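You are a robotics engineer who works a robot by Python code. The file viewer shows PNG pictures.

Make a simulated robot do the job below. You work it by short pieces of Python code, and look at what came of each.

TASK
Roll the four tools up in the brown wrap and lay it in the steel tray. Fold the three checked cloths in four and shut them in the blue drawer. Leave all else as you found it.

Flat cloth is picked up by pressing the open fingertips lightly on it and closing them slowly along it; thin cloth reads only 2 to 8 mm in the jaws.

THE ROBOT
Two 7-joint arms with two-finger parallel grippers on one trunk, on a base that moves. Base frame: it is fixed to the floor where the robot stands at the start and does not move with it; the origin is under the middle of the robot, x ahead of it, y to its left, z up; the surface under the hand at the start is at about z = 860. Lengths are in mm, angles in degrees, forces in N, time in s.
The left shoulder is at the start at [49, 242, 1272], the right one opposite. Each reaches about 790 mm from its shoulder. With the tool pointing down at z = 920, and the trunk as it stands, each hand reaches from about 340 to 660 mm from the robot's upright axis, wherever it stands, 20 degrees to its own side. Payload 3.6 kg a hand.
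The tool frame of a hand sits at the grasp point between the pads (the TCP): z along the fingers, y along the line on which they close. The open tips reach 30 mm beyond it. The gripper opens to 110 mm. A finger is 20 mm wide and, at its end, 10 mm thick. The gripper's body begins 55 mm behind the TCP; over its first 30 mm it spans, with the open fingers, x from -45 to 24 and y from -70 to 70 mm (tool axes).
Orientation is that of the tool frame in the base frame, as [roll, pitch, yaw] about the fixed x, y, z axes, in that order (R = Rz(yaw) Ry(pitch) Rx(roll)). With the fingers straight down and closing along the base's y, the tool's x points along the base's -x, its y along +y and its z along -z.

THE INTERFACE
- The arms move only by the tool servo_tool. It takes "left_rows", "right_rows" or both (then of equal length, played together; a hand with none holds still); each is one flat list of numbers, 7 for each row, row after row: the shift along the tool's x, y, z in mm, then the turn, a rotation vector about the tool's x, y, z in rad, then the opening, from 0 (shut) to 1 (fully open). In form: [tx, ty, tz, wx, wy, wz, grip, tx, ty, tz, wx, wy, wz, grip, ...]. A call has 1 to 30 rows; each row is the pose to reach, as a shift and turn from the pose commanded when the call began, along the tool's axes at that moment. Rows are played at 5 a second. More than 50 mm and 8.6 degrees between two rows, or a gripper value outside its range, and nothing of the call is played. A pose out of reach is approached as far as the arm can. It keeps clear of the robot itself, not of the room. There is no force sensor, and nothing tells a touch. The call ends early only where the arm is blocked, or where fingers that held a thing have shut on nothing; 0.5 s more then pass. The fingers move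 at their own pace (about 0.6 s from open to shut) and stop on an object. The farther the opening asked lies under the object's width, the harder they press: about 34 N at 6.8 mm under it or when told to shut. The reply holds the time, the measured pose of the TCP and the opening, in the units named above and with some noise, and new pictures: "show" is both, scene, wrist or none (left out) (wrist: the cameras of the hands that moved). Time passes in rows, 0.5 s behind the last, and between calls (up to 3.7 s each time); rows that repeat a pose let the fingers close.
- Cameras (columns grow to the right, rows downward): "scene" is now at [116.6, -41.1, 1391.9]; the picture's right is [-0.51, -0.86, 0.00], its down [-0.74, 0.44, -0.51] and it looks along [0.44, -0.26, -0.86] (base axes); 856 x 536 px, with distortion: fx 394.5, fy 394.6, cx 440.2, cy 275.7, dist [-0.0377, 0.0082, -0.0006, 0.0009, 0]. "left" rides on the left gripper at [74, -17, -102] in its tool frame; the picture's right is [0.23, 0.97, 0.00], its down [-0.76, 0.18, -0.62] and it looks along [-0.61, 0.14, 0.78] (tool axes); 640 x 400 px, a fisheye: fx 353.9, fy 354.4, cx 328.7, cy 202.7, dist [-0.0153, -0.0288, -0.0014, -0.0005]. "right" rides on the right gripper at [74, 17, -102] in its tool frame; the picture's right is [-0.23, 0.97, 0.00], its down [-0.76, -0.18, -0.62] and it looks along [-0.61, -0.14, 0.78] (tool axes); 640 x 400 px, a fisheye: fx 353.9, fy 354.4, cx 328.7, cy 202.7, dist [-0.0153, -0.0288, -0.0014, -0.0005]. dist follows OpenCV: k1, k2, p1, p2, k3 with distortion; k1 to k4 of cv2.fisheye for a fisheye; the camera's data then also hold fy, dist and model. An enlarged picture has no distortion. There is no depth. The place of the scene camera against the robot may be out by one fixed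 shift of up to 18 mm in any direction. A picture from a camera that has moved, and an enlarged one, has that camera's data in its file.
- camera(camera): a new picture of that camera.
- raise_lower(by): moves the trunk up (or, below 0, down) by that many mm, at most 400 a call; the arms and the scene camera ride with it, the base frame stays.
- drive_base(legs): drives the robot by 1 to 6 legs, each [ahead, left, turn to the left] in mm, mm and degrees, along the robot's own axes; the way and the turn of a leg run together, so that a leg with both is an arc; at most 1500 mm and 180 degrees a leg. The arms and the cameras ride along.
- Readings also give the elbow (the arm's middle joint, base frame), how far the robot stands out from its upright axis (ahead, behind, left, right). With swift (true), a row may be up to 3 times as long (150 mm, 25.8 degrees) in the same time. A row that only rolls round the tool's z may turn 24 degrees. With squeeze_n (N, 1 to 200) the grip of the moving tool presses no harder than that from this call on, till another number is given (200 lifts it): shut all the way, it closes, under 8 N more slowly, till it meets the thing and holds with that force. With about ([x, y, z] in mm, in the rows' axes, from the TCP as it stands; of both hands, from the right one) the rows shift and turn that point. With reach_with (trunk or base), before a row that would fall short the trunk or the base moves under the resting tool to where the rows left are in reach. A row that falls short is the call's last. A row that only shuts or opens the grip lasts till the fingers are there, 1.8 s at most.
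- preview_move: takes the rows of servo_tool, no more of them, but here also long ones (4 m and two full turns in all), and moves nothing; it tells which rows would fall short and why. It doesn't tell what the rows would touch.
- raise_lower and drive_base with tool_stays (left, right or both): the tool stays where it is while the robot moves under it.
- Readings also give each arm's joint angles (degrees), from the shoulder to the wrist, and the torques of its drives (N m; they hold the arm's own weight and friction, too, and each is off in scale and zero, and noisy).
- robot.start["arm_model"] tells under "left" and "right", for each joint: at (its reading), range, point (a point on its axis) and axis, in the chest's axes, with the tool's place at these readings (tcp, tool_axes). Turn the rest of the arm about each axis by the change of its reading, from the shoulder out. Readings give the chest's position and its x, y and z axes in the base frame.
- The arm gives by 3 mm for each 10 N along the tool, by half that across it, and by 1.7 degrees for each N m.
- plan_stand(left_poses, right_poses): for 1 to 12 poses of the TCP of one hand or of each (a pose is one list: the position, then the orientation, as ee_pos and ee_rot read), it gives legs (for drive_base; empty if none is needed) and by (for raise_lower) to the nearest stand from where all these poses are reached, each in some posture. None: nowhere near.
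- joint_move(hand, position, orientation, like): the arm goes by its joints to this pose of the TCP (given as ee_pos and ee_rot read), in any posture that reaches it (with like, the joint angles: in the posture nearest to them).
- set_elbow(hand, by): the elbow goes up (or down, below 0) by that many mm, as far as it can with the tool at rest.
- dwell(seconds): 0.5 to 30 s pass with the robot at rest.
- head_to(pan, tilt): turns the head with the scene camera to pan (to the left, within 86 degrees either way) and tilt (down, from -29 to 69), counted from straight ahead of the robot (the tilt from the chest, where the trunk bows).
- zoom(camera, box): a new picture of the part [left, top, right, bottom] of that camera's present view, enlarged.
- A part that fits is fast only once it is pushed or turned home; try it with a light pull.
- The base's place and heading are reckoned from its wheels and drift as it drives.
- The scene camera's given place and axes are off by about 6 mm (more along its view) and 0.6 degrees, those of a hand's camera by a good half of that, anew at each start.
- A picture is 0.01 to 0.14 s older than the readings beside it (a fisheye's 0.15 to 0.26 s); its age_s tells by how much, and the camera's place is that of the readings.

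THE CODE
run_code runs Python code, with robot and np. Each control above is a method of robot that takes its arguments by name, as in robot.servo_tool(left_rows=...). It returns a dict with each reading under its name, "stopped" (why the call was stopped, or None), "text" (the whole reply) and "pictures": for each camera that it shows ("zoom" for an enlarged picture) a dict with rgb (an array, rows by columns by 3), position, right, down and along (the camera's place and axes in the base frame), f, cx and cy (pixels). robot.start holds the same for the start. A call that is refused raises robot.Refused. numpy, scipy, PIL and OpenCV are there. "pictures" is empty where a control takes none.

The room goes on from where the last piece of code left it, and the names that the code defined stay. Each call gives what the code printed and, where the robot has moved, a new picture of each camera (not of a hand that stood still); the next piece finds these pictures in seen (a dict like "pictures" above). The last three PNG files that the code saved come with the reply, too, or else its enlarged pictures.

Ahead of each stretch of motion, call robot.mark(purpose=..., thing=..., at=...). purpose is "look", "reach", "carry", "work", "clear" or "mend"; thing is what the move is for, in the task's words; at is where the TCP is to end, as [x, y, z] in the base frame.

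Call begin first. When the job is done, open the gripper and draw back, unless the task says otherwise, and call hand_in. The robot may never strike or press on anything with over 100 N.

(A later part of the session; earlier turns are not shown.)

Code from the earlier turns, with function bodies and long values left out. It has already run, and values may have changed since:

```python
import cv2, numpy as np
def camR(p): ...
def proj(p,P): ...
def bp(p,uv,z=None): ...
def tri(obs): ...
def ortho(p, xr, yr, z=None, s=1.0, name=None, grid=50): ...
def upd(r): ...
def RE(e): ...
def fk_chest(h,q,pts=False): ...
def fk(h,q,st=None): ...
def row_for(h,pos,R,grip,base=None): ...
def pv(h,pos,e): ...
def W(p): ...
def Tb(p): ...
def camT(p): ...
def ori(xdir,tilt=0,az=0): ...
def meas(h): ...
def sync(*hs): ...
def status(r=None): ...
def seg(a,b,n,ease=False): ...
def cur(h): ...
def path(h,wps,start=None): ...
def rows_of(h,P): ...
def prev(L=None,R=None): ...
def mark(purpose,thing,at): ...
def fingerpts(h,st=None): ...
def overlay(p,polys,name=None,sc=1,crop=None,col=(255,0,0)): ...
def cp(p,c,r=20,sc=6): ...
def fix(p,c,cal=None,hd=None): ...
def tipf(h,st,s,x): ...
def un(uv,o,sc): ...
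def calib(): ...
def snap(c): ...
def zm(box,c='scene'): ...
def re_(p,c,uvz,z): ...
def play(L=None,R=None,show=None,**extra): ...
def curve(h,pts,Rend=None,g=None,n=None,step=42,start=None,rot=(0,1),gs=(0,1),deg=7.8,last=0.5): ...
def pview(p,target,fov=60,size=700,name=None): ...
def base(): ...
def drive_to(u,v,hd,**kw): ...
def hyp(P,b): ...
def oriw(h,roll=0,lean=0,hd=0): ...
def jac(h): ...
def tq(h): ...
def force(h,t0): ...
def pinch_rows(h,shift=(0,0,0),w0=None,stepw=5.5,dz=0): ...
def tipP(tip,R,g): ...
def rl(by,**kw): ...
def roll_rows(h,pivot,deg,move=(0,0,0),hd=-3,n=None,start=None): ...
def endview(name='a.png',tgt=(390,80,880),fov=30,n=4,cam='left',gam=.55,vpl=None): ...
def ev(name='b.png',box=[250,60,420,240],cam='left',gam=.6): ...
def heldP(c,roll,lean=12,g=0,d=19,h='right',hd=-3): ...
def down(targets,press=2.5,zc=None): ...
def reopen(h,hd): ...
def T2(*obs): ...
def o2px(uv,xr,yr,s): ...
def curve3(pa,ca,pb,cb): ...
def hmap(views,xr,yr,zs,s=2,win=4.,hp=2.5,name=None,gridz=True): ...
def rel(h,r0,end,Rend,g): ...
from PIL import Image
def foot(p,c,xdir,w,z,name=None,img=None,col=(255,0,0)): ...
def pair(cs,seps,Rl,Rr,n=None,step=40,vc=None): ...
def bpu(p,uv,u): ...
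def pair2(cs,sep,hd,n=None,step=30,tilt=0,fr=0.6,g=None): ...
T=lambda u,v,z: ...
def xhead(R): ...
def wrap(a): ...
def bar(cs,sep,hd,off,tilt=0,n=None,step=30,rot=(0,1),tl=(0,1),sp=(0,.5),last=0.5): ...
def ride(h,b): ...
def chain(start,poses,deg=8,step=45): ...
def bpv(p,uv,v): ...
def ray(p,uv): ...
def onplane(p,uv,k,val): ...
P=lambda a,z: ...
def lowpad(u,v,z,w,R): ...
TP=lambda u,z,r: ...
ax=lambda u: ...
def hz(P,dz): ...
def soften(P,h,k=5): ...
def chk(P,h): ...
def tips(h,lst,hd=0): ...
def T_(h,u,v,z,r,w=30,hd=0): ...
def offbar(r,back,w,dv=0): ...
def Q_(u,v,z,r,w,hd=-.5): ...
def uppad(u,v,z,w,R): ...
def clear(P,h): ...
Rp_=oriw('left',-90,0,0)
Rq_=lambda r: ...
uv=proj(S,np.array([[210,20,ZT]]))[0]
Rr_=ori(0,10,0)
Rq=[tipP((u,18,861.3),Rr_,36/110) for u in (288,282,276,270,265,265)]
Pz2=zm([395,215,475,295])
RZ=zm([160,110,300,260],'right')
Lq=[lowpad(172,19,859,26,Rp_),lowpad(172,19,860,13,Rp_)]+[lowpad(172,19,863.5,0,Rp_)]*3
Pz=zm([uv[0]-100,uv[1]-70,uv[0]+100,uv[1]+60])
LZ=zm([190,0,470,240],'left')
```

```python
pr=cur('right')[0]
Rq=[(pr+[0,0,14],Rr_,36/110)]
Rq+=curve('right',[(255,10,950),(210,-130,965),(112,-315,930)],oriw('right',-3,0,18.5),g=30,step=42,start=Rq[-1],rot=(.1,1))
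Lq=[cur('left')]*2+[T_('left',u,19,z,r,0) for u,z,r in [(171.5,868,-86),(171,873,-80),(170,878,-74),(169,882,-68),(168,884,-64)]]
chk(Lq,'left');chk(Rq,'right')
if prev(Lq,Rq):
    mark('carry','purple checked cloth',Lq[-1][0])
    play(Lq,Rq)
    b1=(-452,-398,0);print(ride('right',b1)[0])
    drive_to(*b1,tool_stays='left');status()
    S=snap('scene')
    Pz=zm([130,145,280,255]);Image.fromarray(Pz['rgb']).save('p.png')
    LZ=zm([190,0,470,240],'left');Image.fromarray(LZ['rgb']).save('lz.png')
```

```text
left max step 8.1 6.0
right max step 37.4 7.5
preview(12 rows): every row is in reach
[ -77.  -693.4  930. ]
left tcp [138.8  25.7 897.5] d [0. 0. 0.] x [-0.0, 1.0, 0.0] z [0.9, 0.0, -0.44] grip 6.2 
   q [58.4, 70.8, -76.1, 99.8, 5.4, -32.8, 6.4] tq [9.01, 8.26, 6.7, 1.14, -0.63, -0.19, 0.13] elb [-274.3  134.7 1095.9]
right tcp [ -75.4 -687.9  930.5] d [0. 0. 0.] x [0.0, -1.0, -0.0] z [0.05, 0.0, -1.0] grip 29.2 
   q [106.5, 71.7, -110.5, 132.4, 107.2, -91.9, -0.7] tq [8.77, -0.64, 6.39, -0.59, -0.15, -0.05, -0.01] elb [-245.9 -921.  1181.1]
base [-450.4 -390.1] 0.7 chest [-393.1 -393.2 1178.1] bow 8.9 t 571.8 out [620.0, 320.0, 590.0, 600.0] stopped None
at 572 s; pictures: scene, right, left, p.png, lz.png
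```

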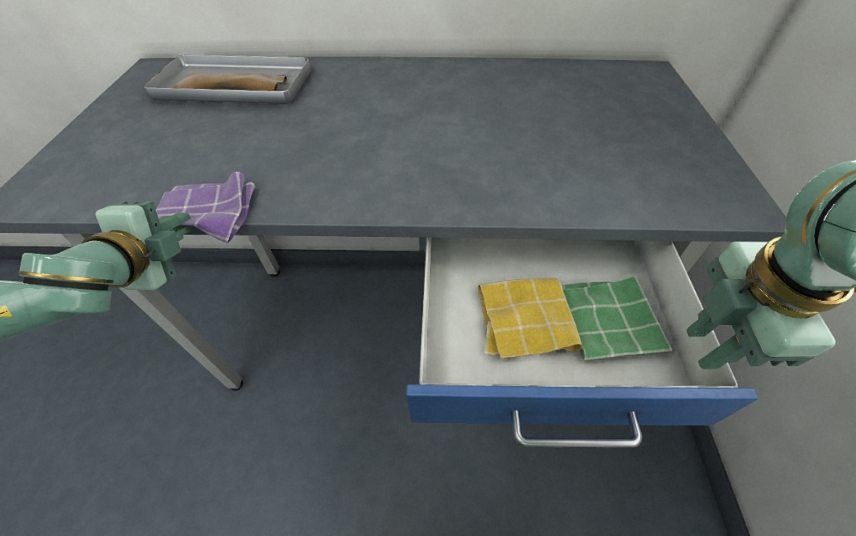

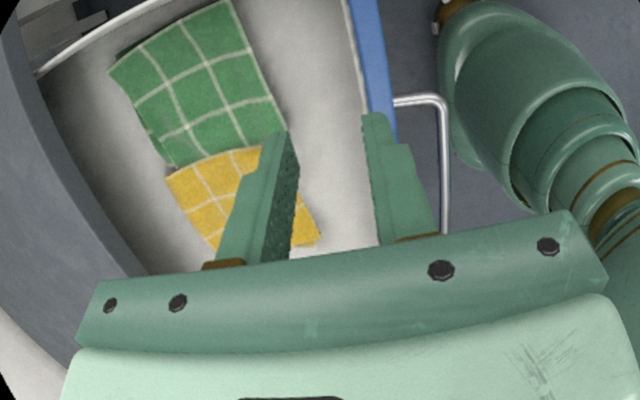

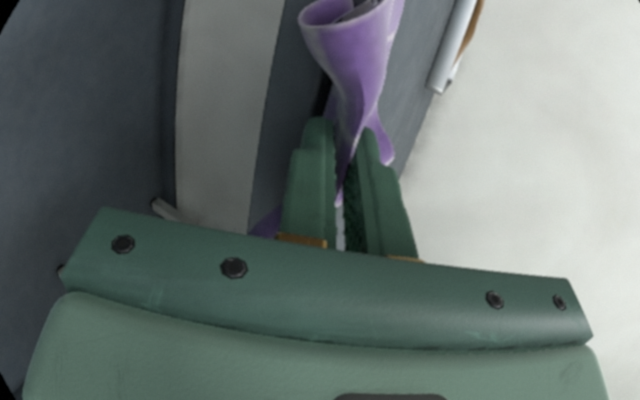

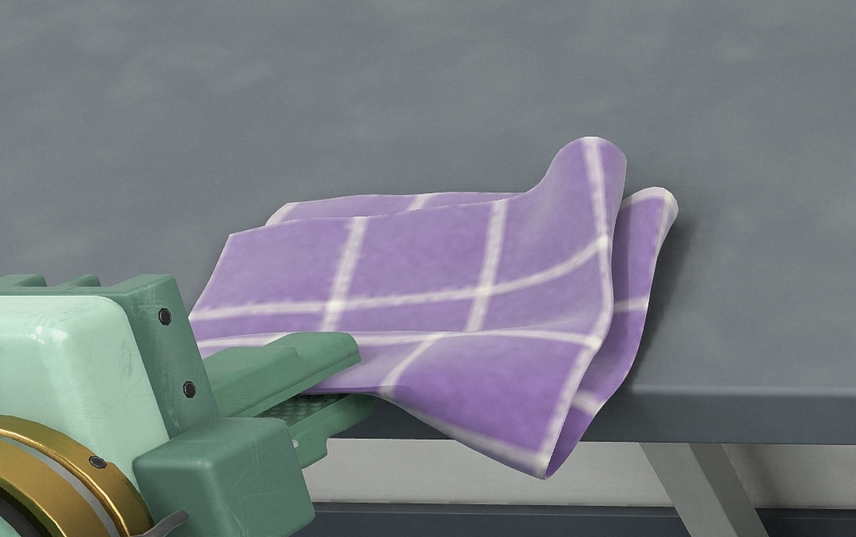

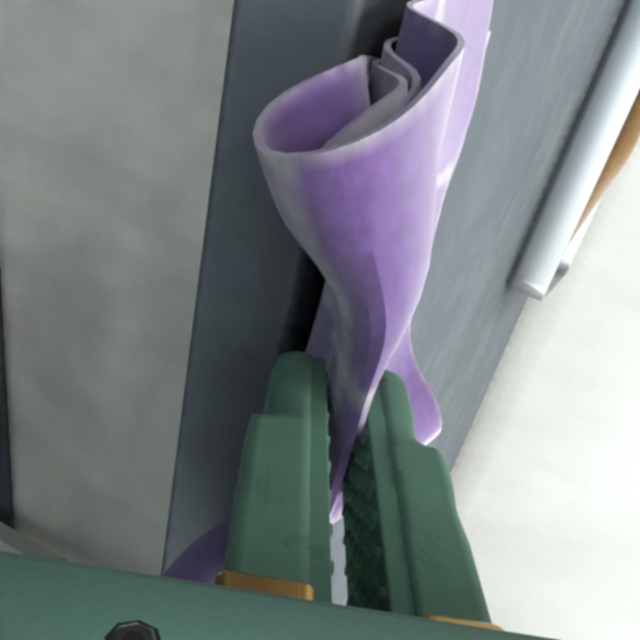

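```python
print('left wall',bp(S,[(426,300),(422,380)],825).round(0).tolist(),'front inner',bp(S,[(430,385),(730,388)],828).round(0).tolist())
print('yellow',bp(S,[(486,353),(501,358),(479,285)],738).round(0).tolist())
key=[(167,10,885,-64),(167,-20,885,-64),(167,-58,885,-64),(166,-98,885,-64),(166,-138,885,-64),(165,-178,886,-64),(165,-218,886,-63),(164,-258,888,-62),(163,-298,892,-60),(161,-336,900,-57),(157,-370,914,-52),(151,-398,932,-46),(142,-419,950,-39),(128,-432,963,-32),(108,-438,966,-25),(84,-439,957,-19),(56,-439,942,-14),(28,-439,924,-10),(2,-439,906,-7),(-16,-439,892,-5)]
Lq=[T_('left',u,v,z,r,0,0) for u,v,z,r in key]
chk(Lq,'left')
if prev(Lq,None):
    mark('carry','purple checked cloth',Lq[-1][0])
    play(Lq,None);status()
    LZ=zm([120,0,520,280],'left');Image.fromarray(LZ['rgb']).save('lz.png')
    G=zm([400,270,600,410]);Image.fromarray(G['rgb']).save('g.png')
    RZ=zm([150,130,420,290],'right');Image.fromarray(RZ['rgb']).save('rz.png')
```

```text
left wall [[50.0, -362.0, 825.0], [-76.0, -359.0, 825.0]] front inner [[-84.0, -370.0, 828.0], [-91.0, -760.0, 828.0]]
yellow [[6.0, -457.0, 738.0], [-3.0, -481.0, 738.0], [142.0, -455.0, 738.0]]
left max step 40.3 7.0
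preview(20 rows): every row is in reach
left tcp [ -18.1 -438.8  922.1] d [0.5 0.2 0.2] x [0.0, 1.0, -0.0] z [0.09, -0.0, -1.0] grip 6.2 
   q [69.9, 1.8, -70.2, 94.8, 108.1, -137.9, 43.3] tq [12.83, -1.65, 5.68, 2.88, -0.25, -0.1, 0.15] elb [ -97.1 -166.2 1032.9]
right tcp [ -74.9 -687.7  930.3] d [ 0.6  0.2 -0.2] x [0.0, -1.0, -0.0] z [0.05, 0.0, -1.0] grip 29.2 
   q [106.3, 71.7, -110.6, 132.4, 107.0, -91.8, -0.7] tq [8.9, -0.54, 6.33, -0.25, -0.03, -0.04, 0.07] elb [-245.9 -920.6 1182. ]
base [-450.3 -390.1] 0.7 chest [-393.  -392.8 1178.7] bow 8.9 t 576.4 out [480.0, 320.0, 300.0, 600.0] stopped None
at 578 s; pictures: scene, left, lz.png, g.png, rz.png
```

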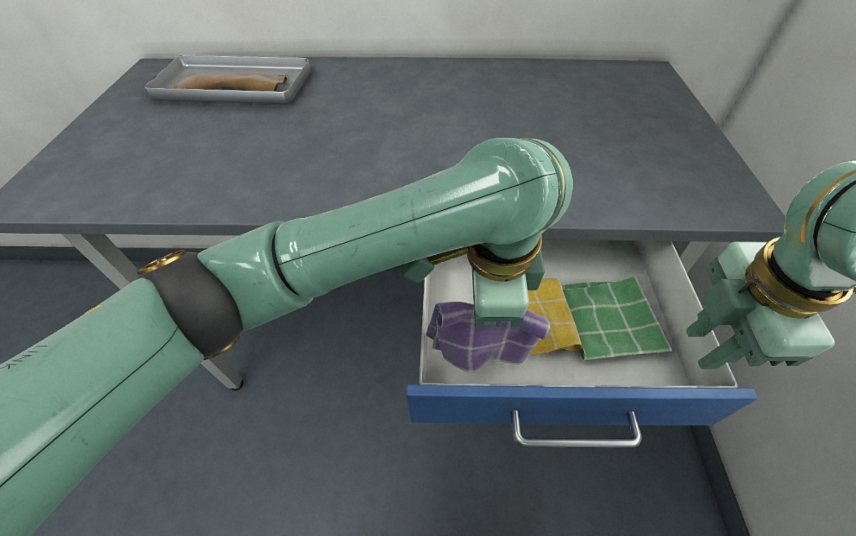

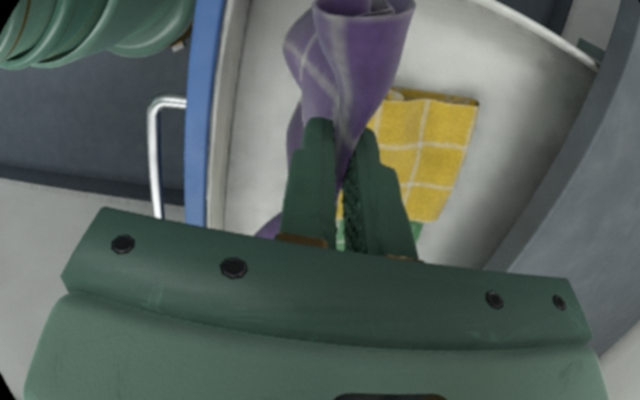

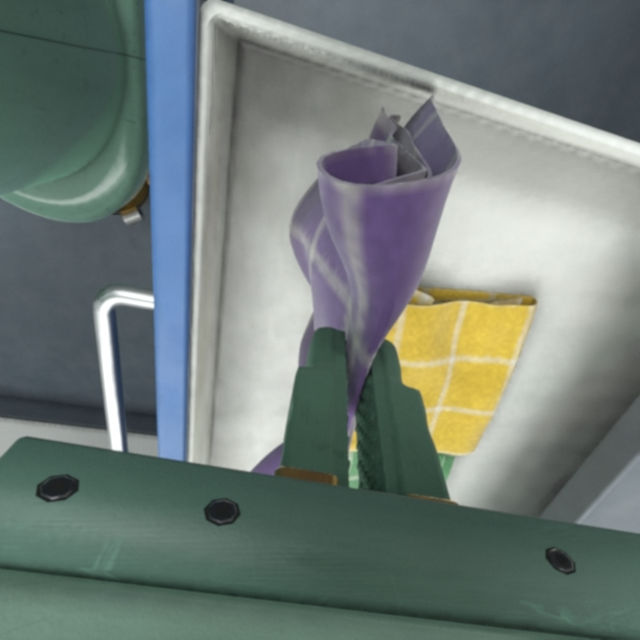

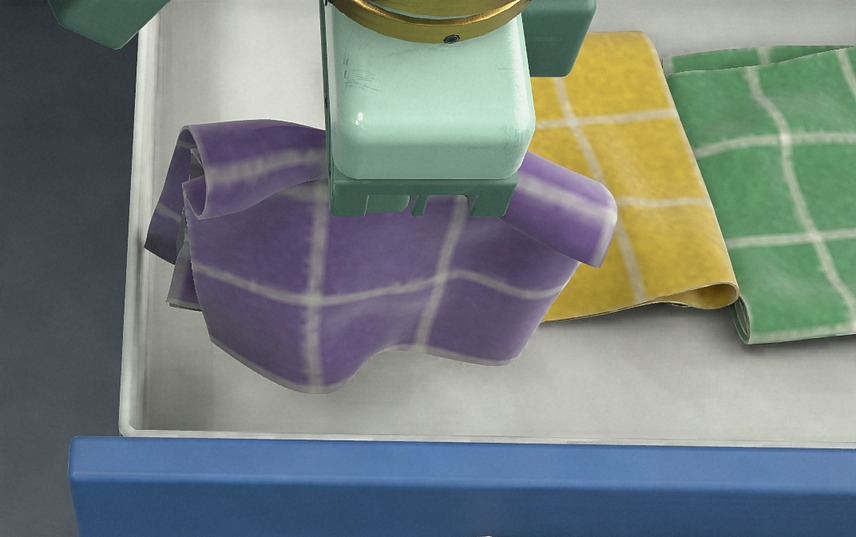

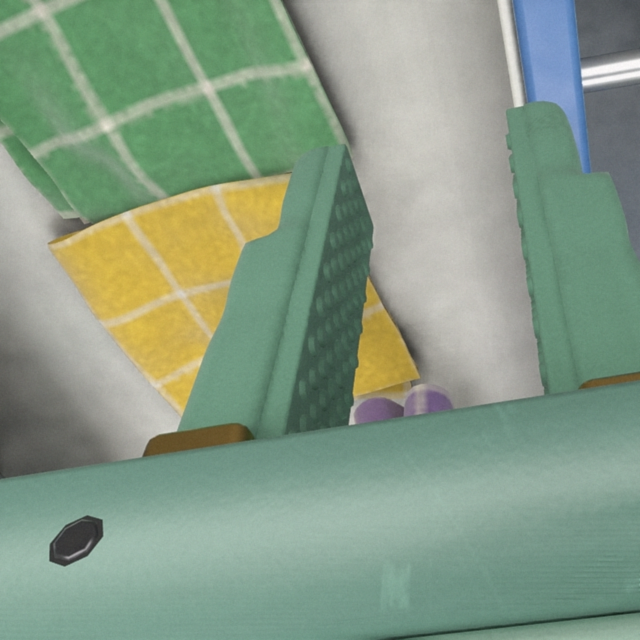

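```python
key=[(14,-443,895,-7),(52,-446,896,-10),(90,-447,893,-13),(118,-447,884,-16),(130,-447,870,-18),(128,-447,857,-18),(114,-447,848,-18),(96,-447,837,-17),(78,-447,824,-16),(62,-447,809,-15),(48,-447,793,-14),(37,-447,778,-13),(28,-447,767,-12),(23,-447,761,-11)]
Lq=[T_('left',u,v,z,r,0,0) for u,v,z,r in key]
clear(Lq,'left');chk(Lq,'left')
if prev(Lq,None):
    mark('carry','purple checked cloth',Lq[-1][0])
    play(Lq,None);status()
    LZ=zm([180,0,580,280],'left');Image.fromarray(LZ['rgb']).save('lz.png')
    G=zm([400,260,600,400]);Image.fromarray(G['rgb']).save('g.png')
```

```text
[  14. -443.  895.] panel 103 slab 149 lowest 894 cam [ -19. -369. 1024.]
[  52. -446.  896.] panel 136 slab 113 lowest 894 cam [  12. -372. 1023.]
[  90. -447.  893.] panel 151 slab 77 lowest 891 cam [  44. -373. 1018.]
[ 118. -447.  884.] panel 155 slab 48 lowest 881 cam [  65. -373. 1006.]
[ 130. -447.  870.] panel 151 slab 31 lowest 867 cam [  73. -373.  990.]
[ 128. -447.  857.] panel 141 slab 30 lowest 854 cam [  71. -373.  977.]
[ 114. -447.  848.] panel 125 slab 44 lowest 845 cam [  57. -373.  968.]
[  96. -447.  837.] panel 106 slab 62 lowest 834 cam [  41. -373.  958.]
[  78. -447.  824.] panel 85 slab 80 lowest 821 cam [  25. -373.  946.]
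[  62. -447.  809.] panel 65 slab 78 lowest 806 cam [  11. -373.  932.]
[  48. -447.  793.] panel 47 slab 80 lowest 791 cam [  -0. -373.  917.]
[  37. -447.  778.] panel 32 slab 84 lowest 776 cam [  -9. -373.  903.]
[  28. -447.  767.] panel 22 slab 89 lowest 765 cam [ -16. -373.  893.]
[  23. -447.  761.] panel 18 slab 93 lowest 759 cam [ -19. -373.  887.]
left max step 36.6 3.0
preview(14 rows): every row is in reach
left tcp [  17.3 -446.6  790.5] d [0.  0.4 0.1] x [-0.0, 1.0, -0.0] z [0.19, -0.0, -0.98] grip 6.2 
   q [54.1, -1.8, -69.0, 78.3, 68.3, -113.4, 14.2] tq [11.18, -3.29, 4.52, 4.33, -0.38, -0.18, 0.17] elb [-146.5 -186.5  963. ]
right tcp [ -74.9 -687.7  930.3] d [ 0.6  0.2 -0.2] x [0.0, -1.0, -0.0] z [0.05, 0.0, -1.0] grip 29.2 
   q [106.5, 71.7, -110.5, 132.5, 107.2, -92.0, -0.7] tq [8.78, -0.72, 6.69, -0.59, 0.01, -0.09, 0.03] elb [-246.  -920.8 1181. ]
base [-450.3 -390.1] 0.7 chest [-392.4 -392.9 1177.7] bow 9.0 t 581.8 out [510.0, 320.0, 300.0, 600.0] stopped None
at 582 s; pictures: scene, left, lz.png, g.png
```

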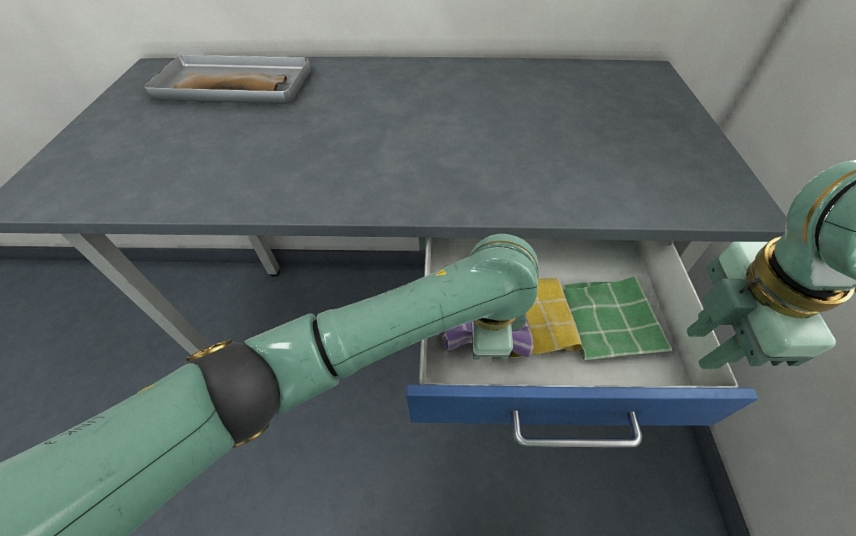

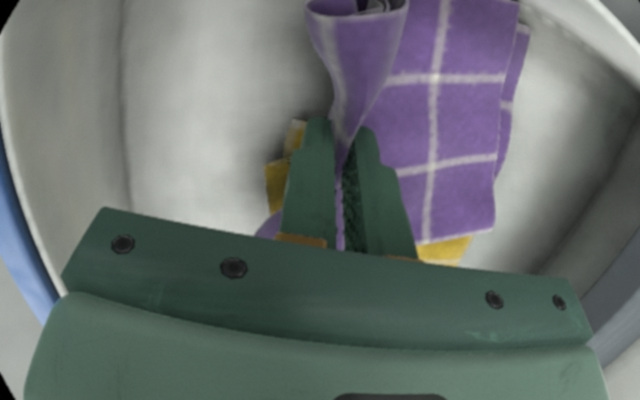

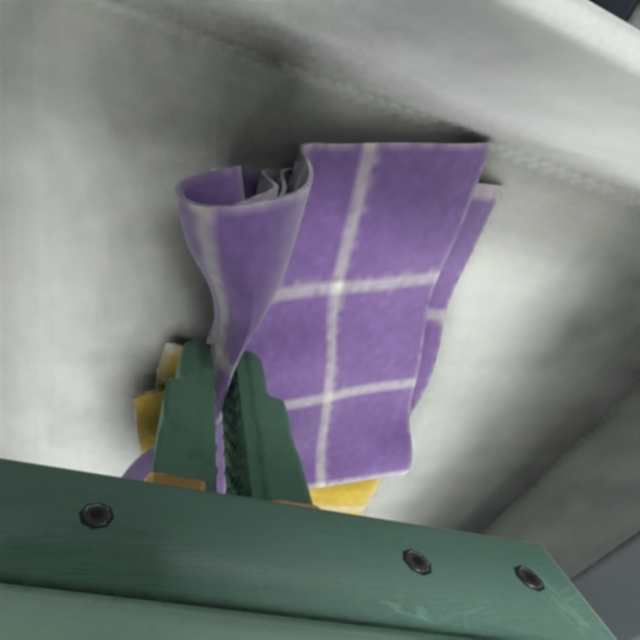

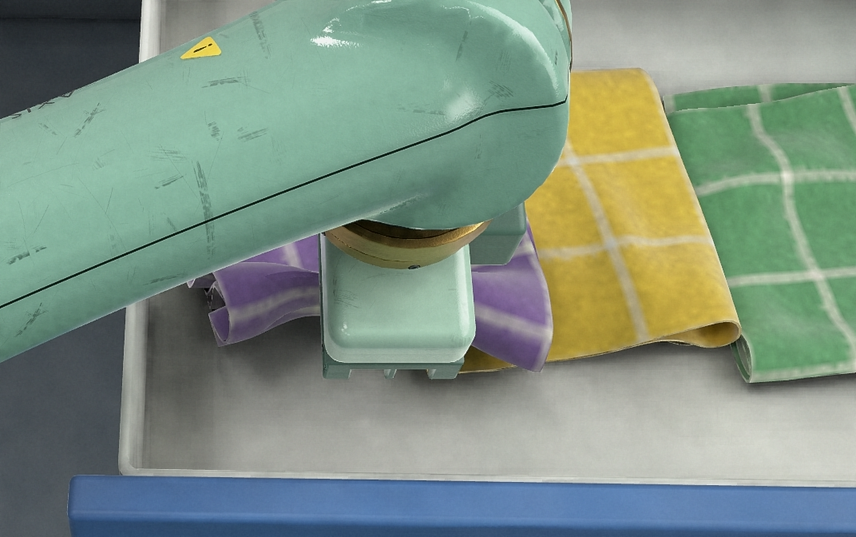

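```python
key=[(19,762,-7,16),(10,763,-1,34),(0,763,5,36),(-11,761,10,30),(-21,758,13,24),(-25,757,14,24),(-16,787,9,24),(-4,830,2,24),(10,870,-5,24)]
Lq=[T_('left',u,-445,z,r,w,0) for u,z,r,w in key]
clear(Lq,'left');chk(Lq,'left')
if prev(Lq,None):
    mark('clear','purple checked cloth',Lq[-1][0])
    play(Lq,None);status()
    LZ=zm([160,0,560,280],'left');Image.fromarray(LZ['rgb']).save('lz.png')
    G=zm([400,260,600,400]);Image.fromarray(G['rgb']).save('g.png')
```

```text
[  19. -445.  762.] panel 20 slab 90 lowest 760 cam [ -14. -371.  891.]
[  10. -445.  763.] panel 22 slab 89 lowest 763 cam [  -9. -371.  895.]
[   0. -445.  763.] panel 27 slab 91 lowest 765 cam [  -5. -371.  896.]
[ -11. -445.  761.] panel 27 slab 90 lowest 765 cam [  -5. -371.  894.]
[ -21. -445.  758.] panel 25 slab 91 lowest 763 cam [  -8. -371.  890.]
[ -25. -445.  757.] panel 24 slab 92 lowest 762 cam [ -10. -371.  889.]
[ -16. -445.  787.] panel 41 slab 102 lowest 790 cam [ -12. -371.  920.]
[  -4. -445.  830.] panel 54 slab 112 lowest 831 cam [ -16. -371.  963.]
[  10. -445.  870.] panel 76 slab 137 lowest 868 cam [ -18. -371. 1000.]
left max step 44.1 7.0
preview(9 rows): every row is in reach
left tcp [   8.7 -444.9  900.3] d [1.3 0.1 0.4] x [0.0, 1.0, -0.0] z [0.08, -0.0, -1.0] grip 24.0 
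   q [66.3, -1.2, -66.5, 86.4, 100.0, -135.8, 33.8] tq [11.59, -1.94, 5.47, 3.42, -0.44, -0.04, 0.16] elb [-106.3 -182.4 1017. ]
right tcp [ -74.9 -687.6  929.9] d [ 0.6  0.3 -0.6] x [0.0, -1.0, -0.0] z [0.05, 0.0, -1.0] grip 29.2 
   q [106.5, 71.7, -110.5, 132.5, 107.2, -92.0, -0.7] tq [9.44, -0.55, 6.59, -0.24, 0.02, -0.08, 0.01] elb [-246.  -920.8 1181. ]
base [-450.3 -390.1] 0.7 chest [-392.3 -393.2 1177.6] bow 9.0 t 584.2 out [510.0, 320.0, 300.0, 600.0] stopped None
at 584 s; pictures: scene, left, lz.png, g.png
```

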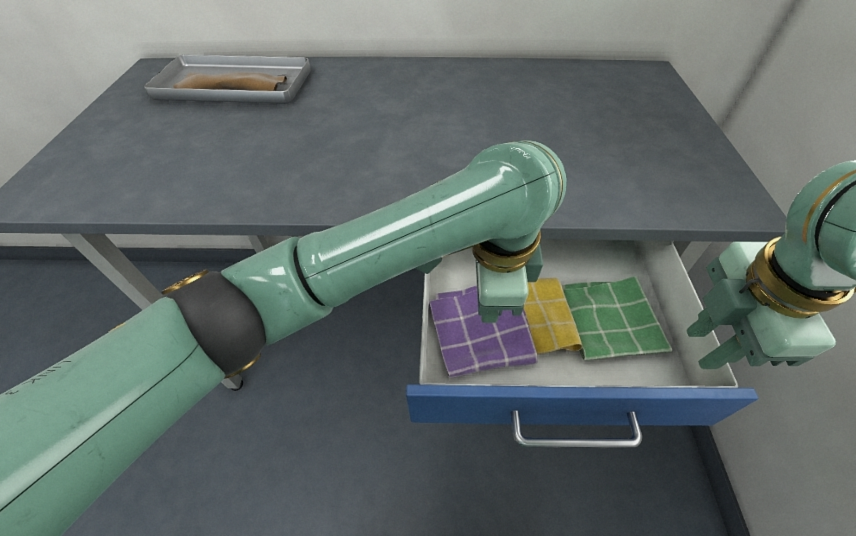

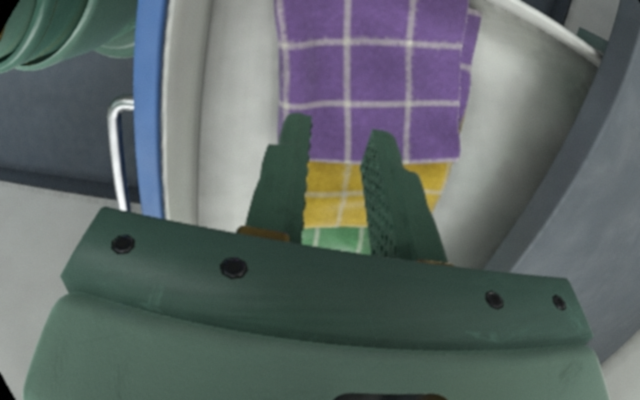

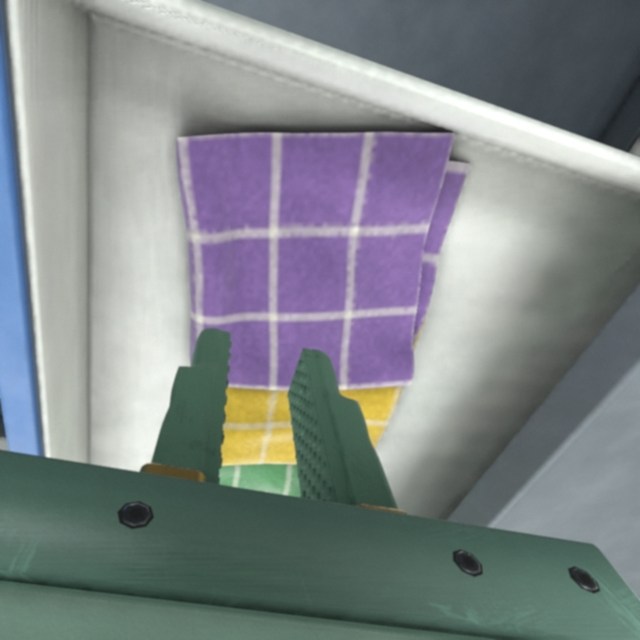

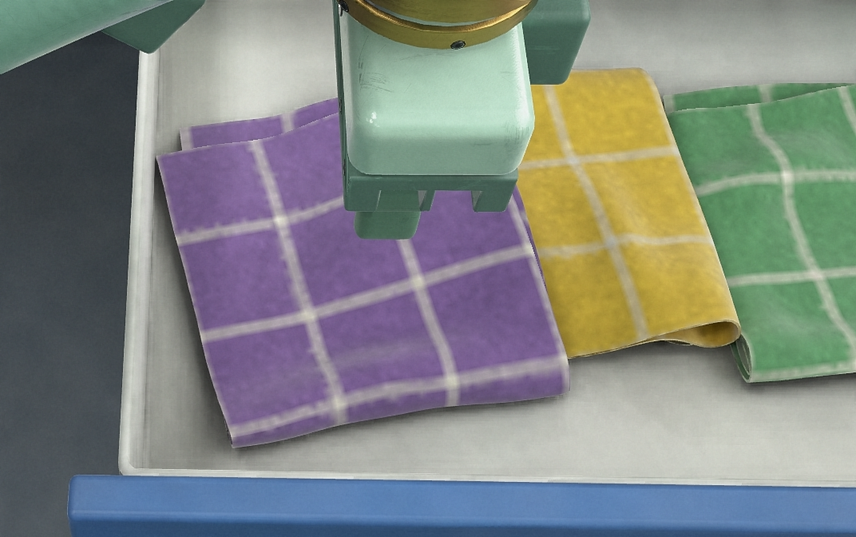

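```python
S=snap('scene');Rw=snap('right')
H=zm([490,395,670,470]);Image.fromarray(H['rgb']).save('h.png')
RZ=zm([370,70,480,240],'right');Image.fromarray(RZ['rgb']).save('rz.png')
print(bp(S,[(530,443),(578,443.5),(628,444)],777).round(1).tolist())
print('edge',bp(S,[(450,226),(700,229)]).round(1).tolist())
```

```text
[[-143.2, -500.8, 777.0], [-144.4, -563.7, 777.0], [-145.9, -629.5, 777.0]]
edge [[171.7, -400.1, 858.7], [166.2, -809.5, 858.7]]
at 584 s; pictures: h.png, rz.png
```

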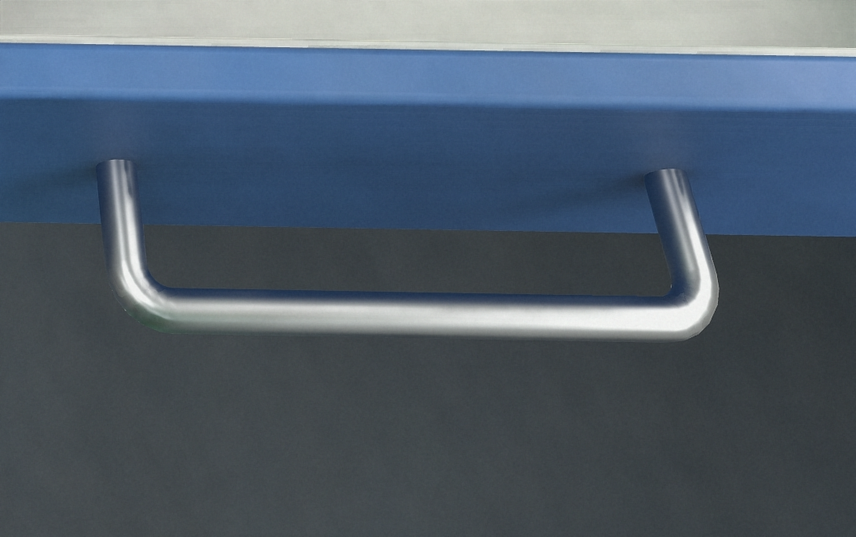

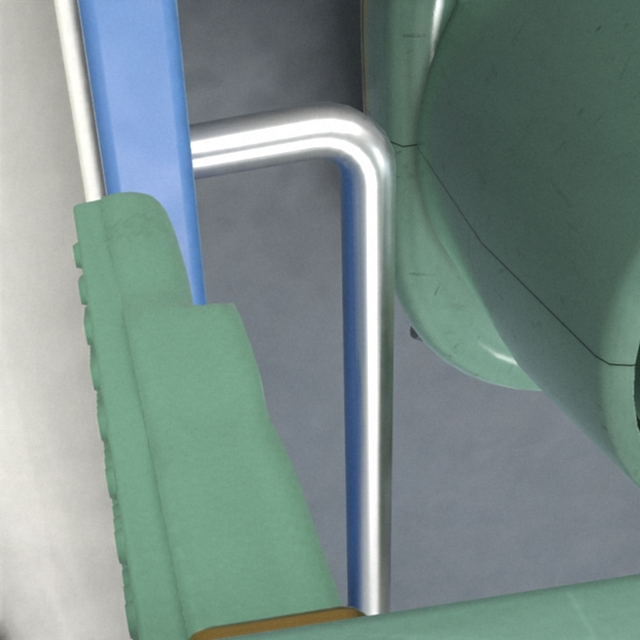

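```python
print('bar right cam',bp(RZ,[(367,250),(368,580)],773.5).round(1).tolist())
bar_=np.array([-143.5,-566,773.5])
def offbar(r,back,w,dv=0):
    R_=oriw('right',r,0,-.8);return tipP(bar_+R_.apply([0,0,16-back])+[0,dv,0],R_,w/110)
Rq=curve('right',[(-125,-610,905),(-147,-570,868)],oriw('right',-4,0,-.8),g=34,step=38,last=.8)
Rq+=[offbar(-11,42,34),offbar(-18,24,34),offbar(-25,14,34),offbar(-32,7,34),offbar(-39,3,32),offbar(-46,0,28)]
Lq=curve('left',[(20,-400,950),(40,-170,990)],oriw('left',-5,0,0),g=60,step=36)
chk(Lq,'left');chk(Rq,'right')
for p,R_,g in Rq: print(p.round(0),(p+R_.apply([0,0,30])).round(0))
if prev(Lq,Rq):
    mark('reach','blue drawer',Rq[-1][0])
    play(Lq,Rq);status()
    G=zm([405,250,705,400]);Image.fromarray(G['rgb']).save('g.png')
    RZ=zm([180,20,460,240],'right');Image.fromarray(RZ['rgb']).save('rz.png')
    LZ=zm([150,120,560,290],'left');Image.fromarray(LZ['rgb']).save('lz.png')
```

```text
bar right cam [[-147.5, -613.2, 773.5], [-146.4, -505.9, 773.5]]
left max step 35.9 0.0
right max step 40.4 7.0
[ -91. -663.  922.] [ -90. -663.  892.]
[-108. -637.  913.] [-106. -637.  883.]
[-124. -611.  902.] [-122. -611.  872.]
[-137. -589.  885.] [-135. -589.  855.]
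[-147. -570.  868.] [-145. -570.  838.]
[-154. -566.  828.] [-148. -566.  799.]
[-155. -566.  810.] [-146. -566.  781.]
[-155. -566.  799.] [-143. -566.  772.]
[-155. -566.  791.] [-139. -566.  766.]
[-154. -566.  787.] [-135. -566.  763.]
[-154. -566.  783.] [-132. -566.  762.]
preview(11 rows): every row is in reach
left tcp [  40.4 -169.4  989.8] d [ 0.4  0.6 -0.2] x [0.0, 1.0, -0.0] z [0.08, -0.0, -1.0] grip 60.0 
   q [71.1, 41.3, -52.3, 108.3, 126.5, -142.5, 20.7] tq [12.55, 2.83, 5.94, 1.45, -0.39, -0.18, 0.23] elb [-146.7   39.5 1074. ]
right tcp [-153.4 -564.9  783.2] d [ 0.2  0.9 -0. ] x [-0.02, -1.0, -0.0] z [0.72, -0.01, -0.7] grip 27.8 
   q [59.9, 40.7, -126.6, 135.7, 24.2, -122.6, 69.3] tq [7.4, 2.82, 3.15, 3.67, -0.6, -0.52, 0.02] elb [-185.9 -818.3 1002.9]
base [-450.3 -390.1] 0.7 chest [-392.5 -392.5 1177.7] bow 9.0 t 586.8 out [540.0, 320.0, 500.0, 500.0] stopped None
at 587 s; pictures: scene, right, left, g.png, rz.png, lz.png
```

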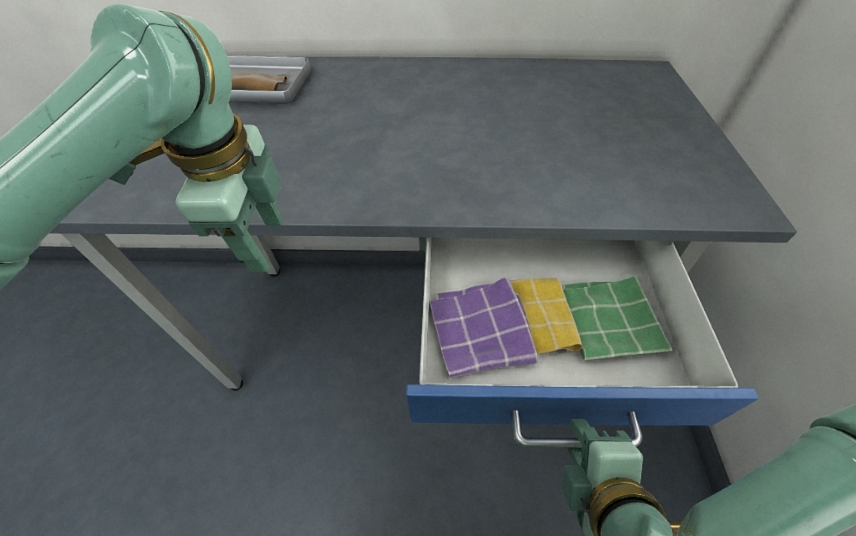

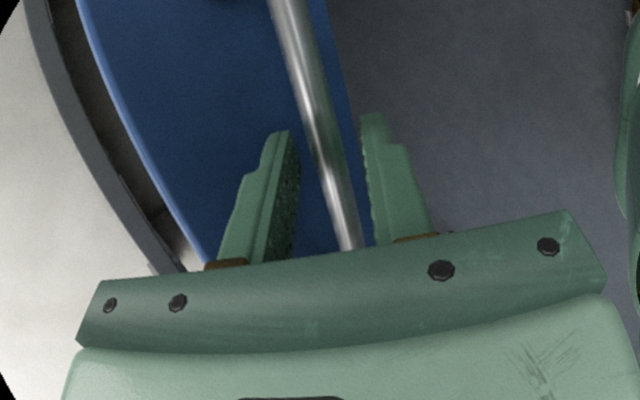

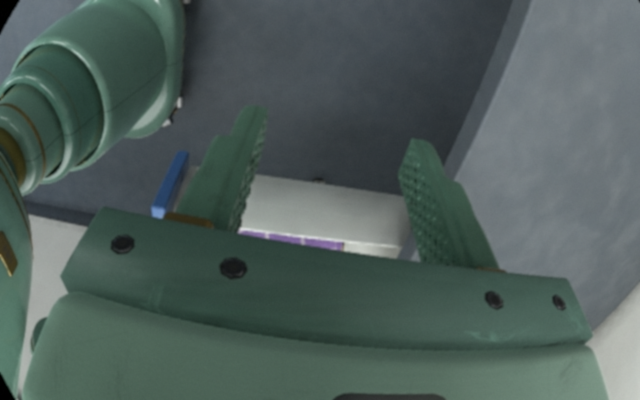

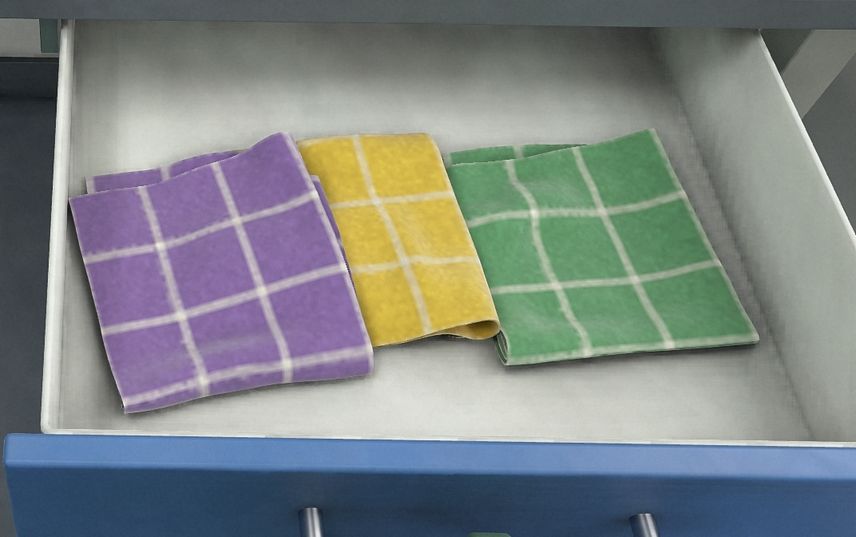

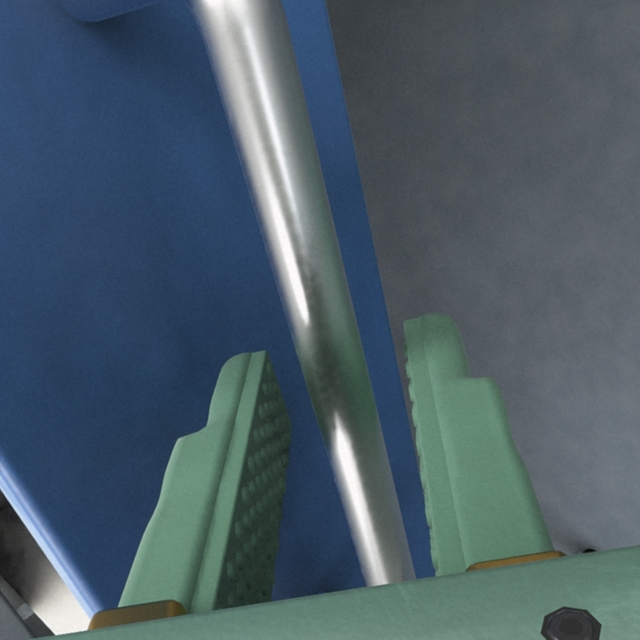

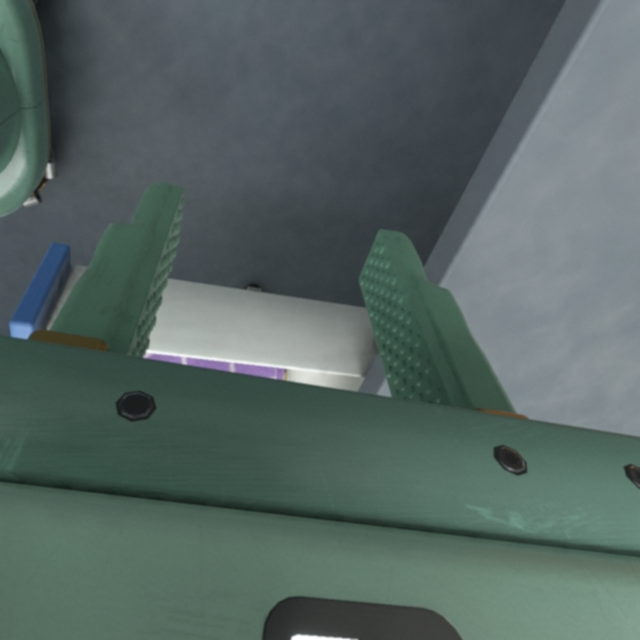

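```python
status()
p=snap('scene'); Image.fromarray(p['rgb']).save('s.png')
p2=snap('right'); Image.fromarray(p2['rgb']).save('r.png')
```

```text
left tcp [  40.4 -169.4  989.8] d [ 0.4  0.6 -0.2] x [0.0, 1.0, -0.0] z [0.08, -0.0, -1.0] grip 60.0 
   q [71.1, 41.3, -52.3, 108.3, 126.5, -142.5, 20.7] tq [12.55, 2.83, 5.94, 1.45, -0.39, -0.18, 0.23] elb [-146.7   39.5 1074. ]
right tcp [-153.4 -564.9  783.2] d [ 0.2  0.9 -0. ] x [-0.02, -1.0, -0.0] z [0.72, -0.01, -0.7] grip 27.8 
   q [59.9, 40.7, -126.6, 135.7, 24.2, -122.6, 69.3] tq [7.4, 2.82, 3.15, 3.67, -0.6, -0.52, 0.02] elb [-185.9 -818.3 1002.9]
base [-450.3 -390.1] 0.7 chest [-392.5 -392.5 1177.7] bow 9.0 t 586.8 out [540.0, 320.0, 500.0, 500.0] stopped None
at 587 s; pictures: s.png, r.png
```

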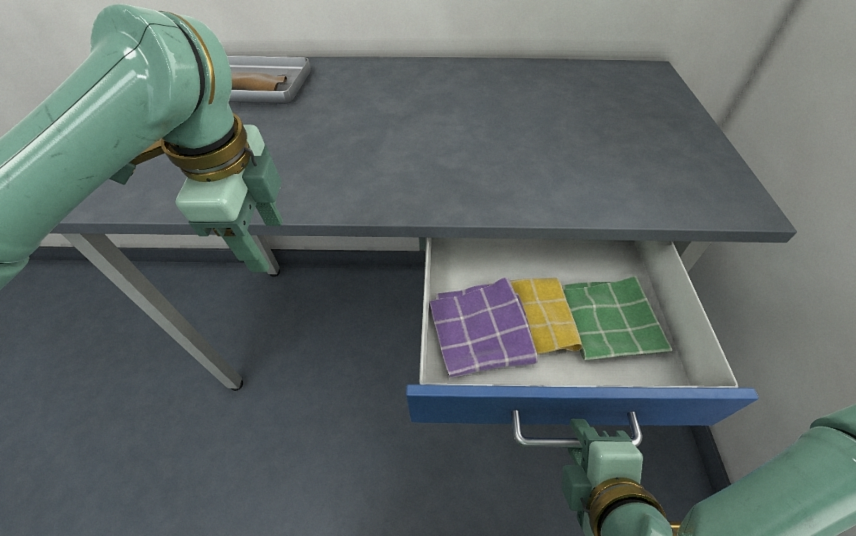

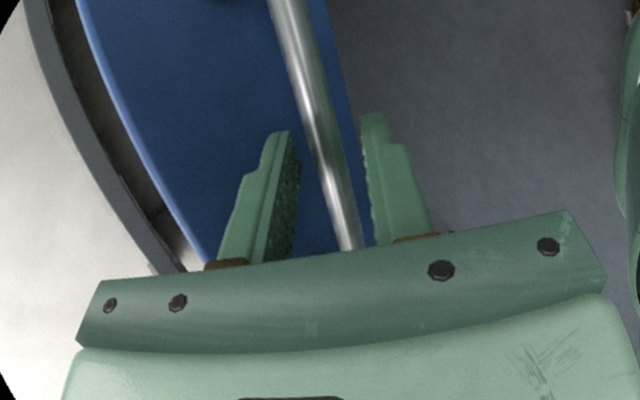

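```python
p0,R0,g0=cur('right')
dirv=np.array([np.cos(np.radians(-.8)),np.sin(np.radians(-.8)),0])
ss=[4,12,25,43,65,88,111,134,157,180,202,222,239,252,260,264]
P=[(p0+dirv*s,R0,0.0) for s in ss]
chk(P,'right'); ok=prev(R=P)
if ok:
    mark('work','blue drawer',p0+dirv*276)
    play(R=[(p0.copy(),R0,0.0)]); status()
    PUSH0=p0.copy()
```

```text
right max step 23.0 0.0
preview(16 rows): every row is in reach
left tcp [  40.4 -169.7  989.8] d [ 0.4  0.3 -0.2] x [0.0, 1.0, -0.0] z [0.08, -0.0, -1.0] grip 60.0 
   q [71.1, 41.3, -52.3, 108.3, 126.5, -142.5, 20.8] tq [12.25, 3.01, 5.92, 1.92, -0.34, -0.17, 0.24] elb [-146.7   39.5 1074. ]
right tcp [-153.  -565.2  783.5] d [0.5 0.6 0.3] x [-0.02, -1.0, -0.0] z [0.72, -0.01, -0.7] grip 11.8 
   q [60.0, 40.7, -126.5, 135.8, 24.2, -122.6, 69.1] tq [6.78, 1.87, 3.3, 4.0, -0.68, -0.58, 0.08] elb [-185.9 -818.3 1002.9]
base [-450.3 -390.1] 0.7 chest [-392.5 -392.7 1177.7] bow 9.0 t 587.3 out [540.0, 320.0, 500.0, 500.0] stopped None
at 587 s; pictures: scene, right
```

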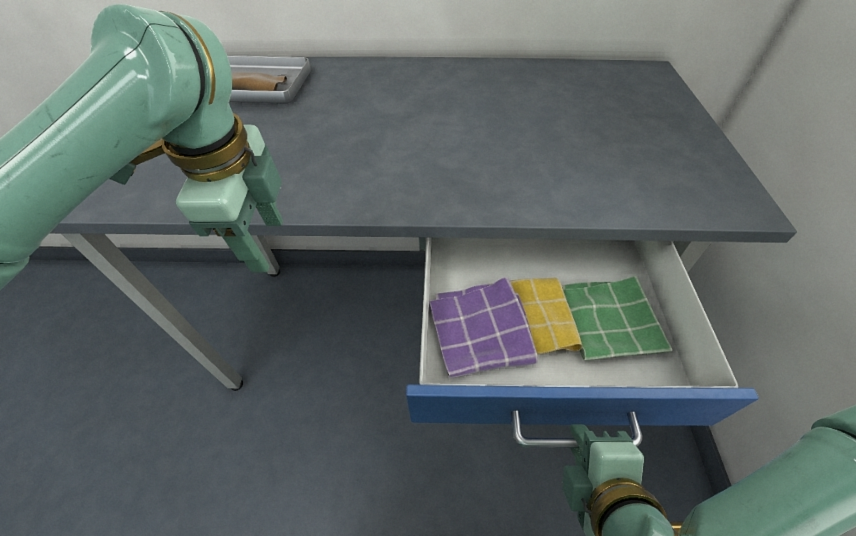

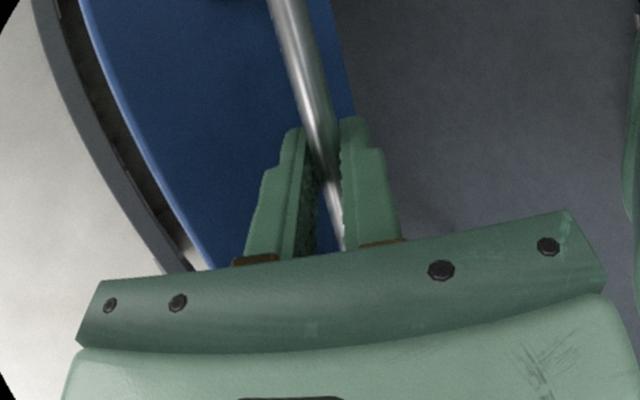

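```python
play(R=P); status()
```

```text
left tcp [  40.8 -170.   990.1] d [ 0.8 -0.   0.1] x [0.0, 1.0, -0.0] z [0.08, -0.0, -1.0] grip 60.0 
   q [70.9, 41.2, -52.3, 108.2, 126.3, -142.5, 20.7] tq [12.29, 3.12, 6.33, 1.61, -0.35, -0.16, 0.17] elb [-147.1   38.5 1074.1]
right tcp [ 110.3 -569.7  781.5] d [-0.1 -0.2 -1.7] x [-0.01, -1.0, 0.0] z [0.72, -0.01, -0.7] grip 11.8 
   q [87.1, 31.4, -125.5, 98.0, 31.1, -66.3, 41.4] tq [17.9, -1.77, 9.26, -0.42, -1.44, -0.63, 0.12] elb [-101.6 -774.9 1102. ]
base [-450.3 -390.1] 0.7 chest [-392.5 -393.  1178.9] bow 8.9 t 590.9 out [590.0, 320.0, 500.0, 460.0] stopped None
at 591 s; pictures: scene, right
```

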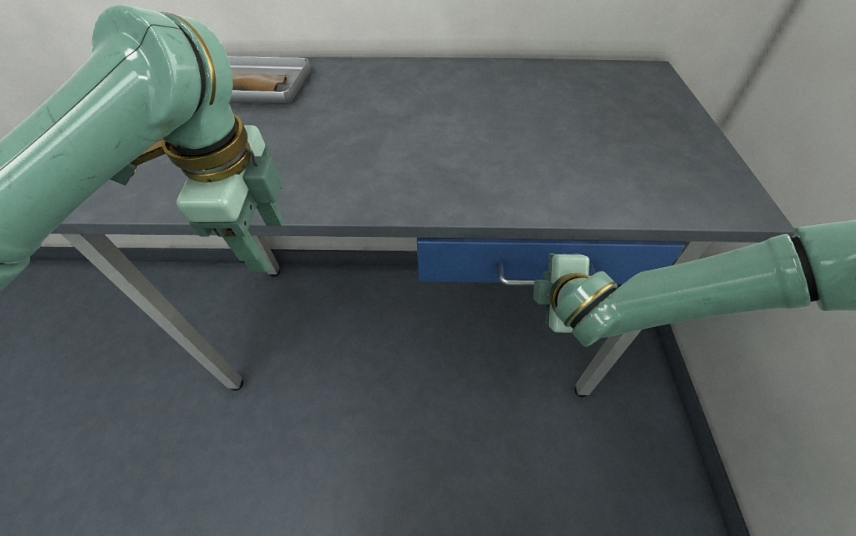

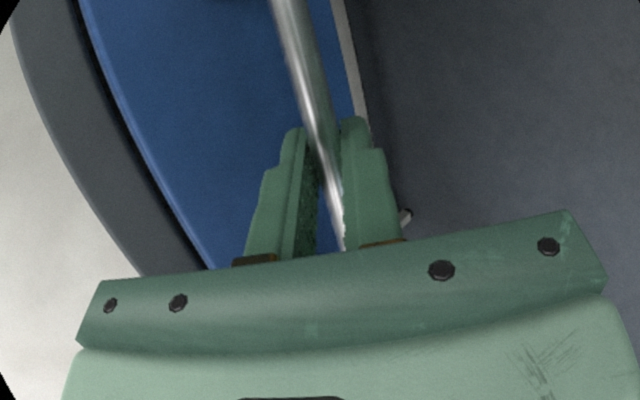

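```python
P=[(PUSH0+dirv*s+np.array([0,0,-1.0]),R0,0.0) for s in (269,273,276,278)]
play(R=P); status()
z=zm([380,200,720,340]); Image.fromarray(z['rgb']).save('z.png')
```

```text
left tcp [  39.8 -170.2  990.2] d [-0.2 -0.2  0.2] x [0.0, 1.0, -0.0] z [0.08, -0.0, -1.0] grip 60.0 
   q [70.9, 41.2, -52.3, 108.2, 126.3, -142.5, 20.7] tq [12.45, 3.44, 5.9, 1.29, -0.38, -0.16, 0.19] elb [-147.1   38.5 1074.1]
right tcp [ 121.9 -569.6  781.5] d [-2.5  0.2 -0.7] x [-0.01, -1.0, 0.01] z [0.72, -0.01, -0.7] grip 11.8 
   q [87.2, 30.4, -125.2, 95.1, 31.6, -64.0, 39.8] tq [18.41, -1.07, 9.2, -1.25, -1.54, -0.51, 0.05] elb [ -99.4 -770.4 1102.1]
base [-450.4 -390. ] 0.7 chest [-393.5 -393.  1178.5] bow 8.9 t 591.8 out [610.0, 320.0, 500.0, 460.0] stopped None
at 592 s; pictures: scene, right, z.png
```

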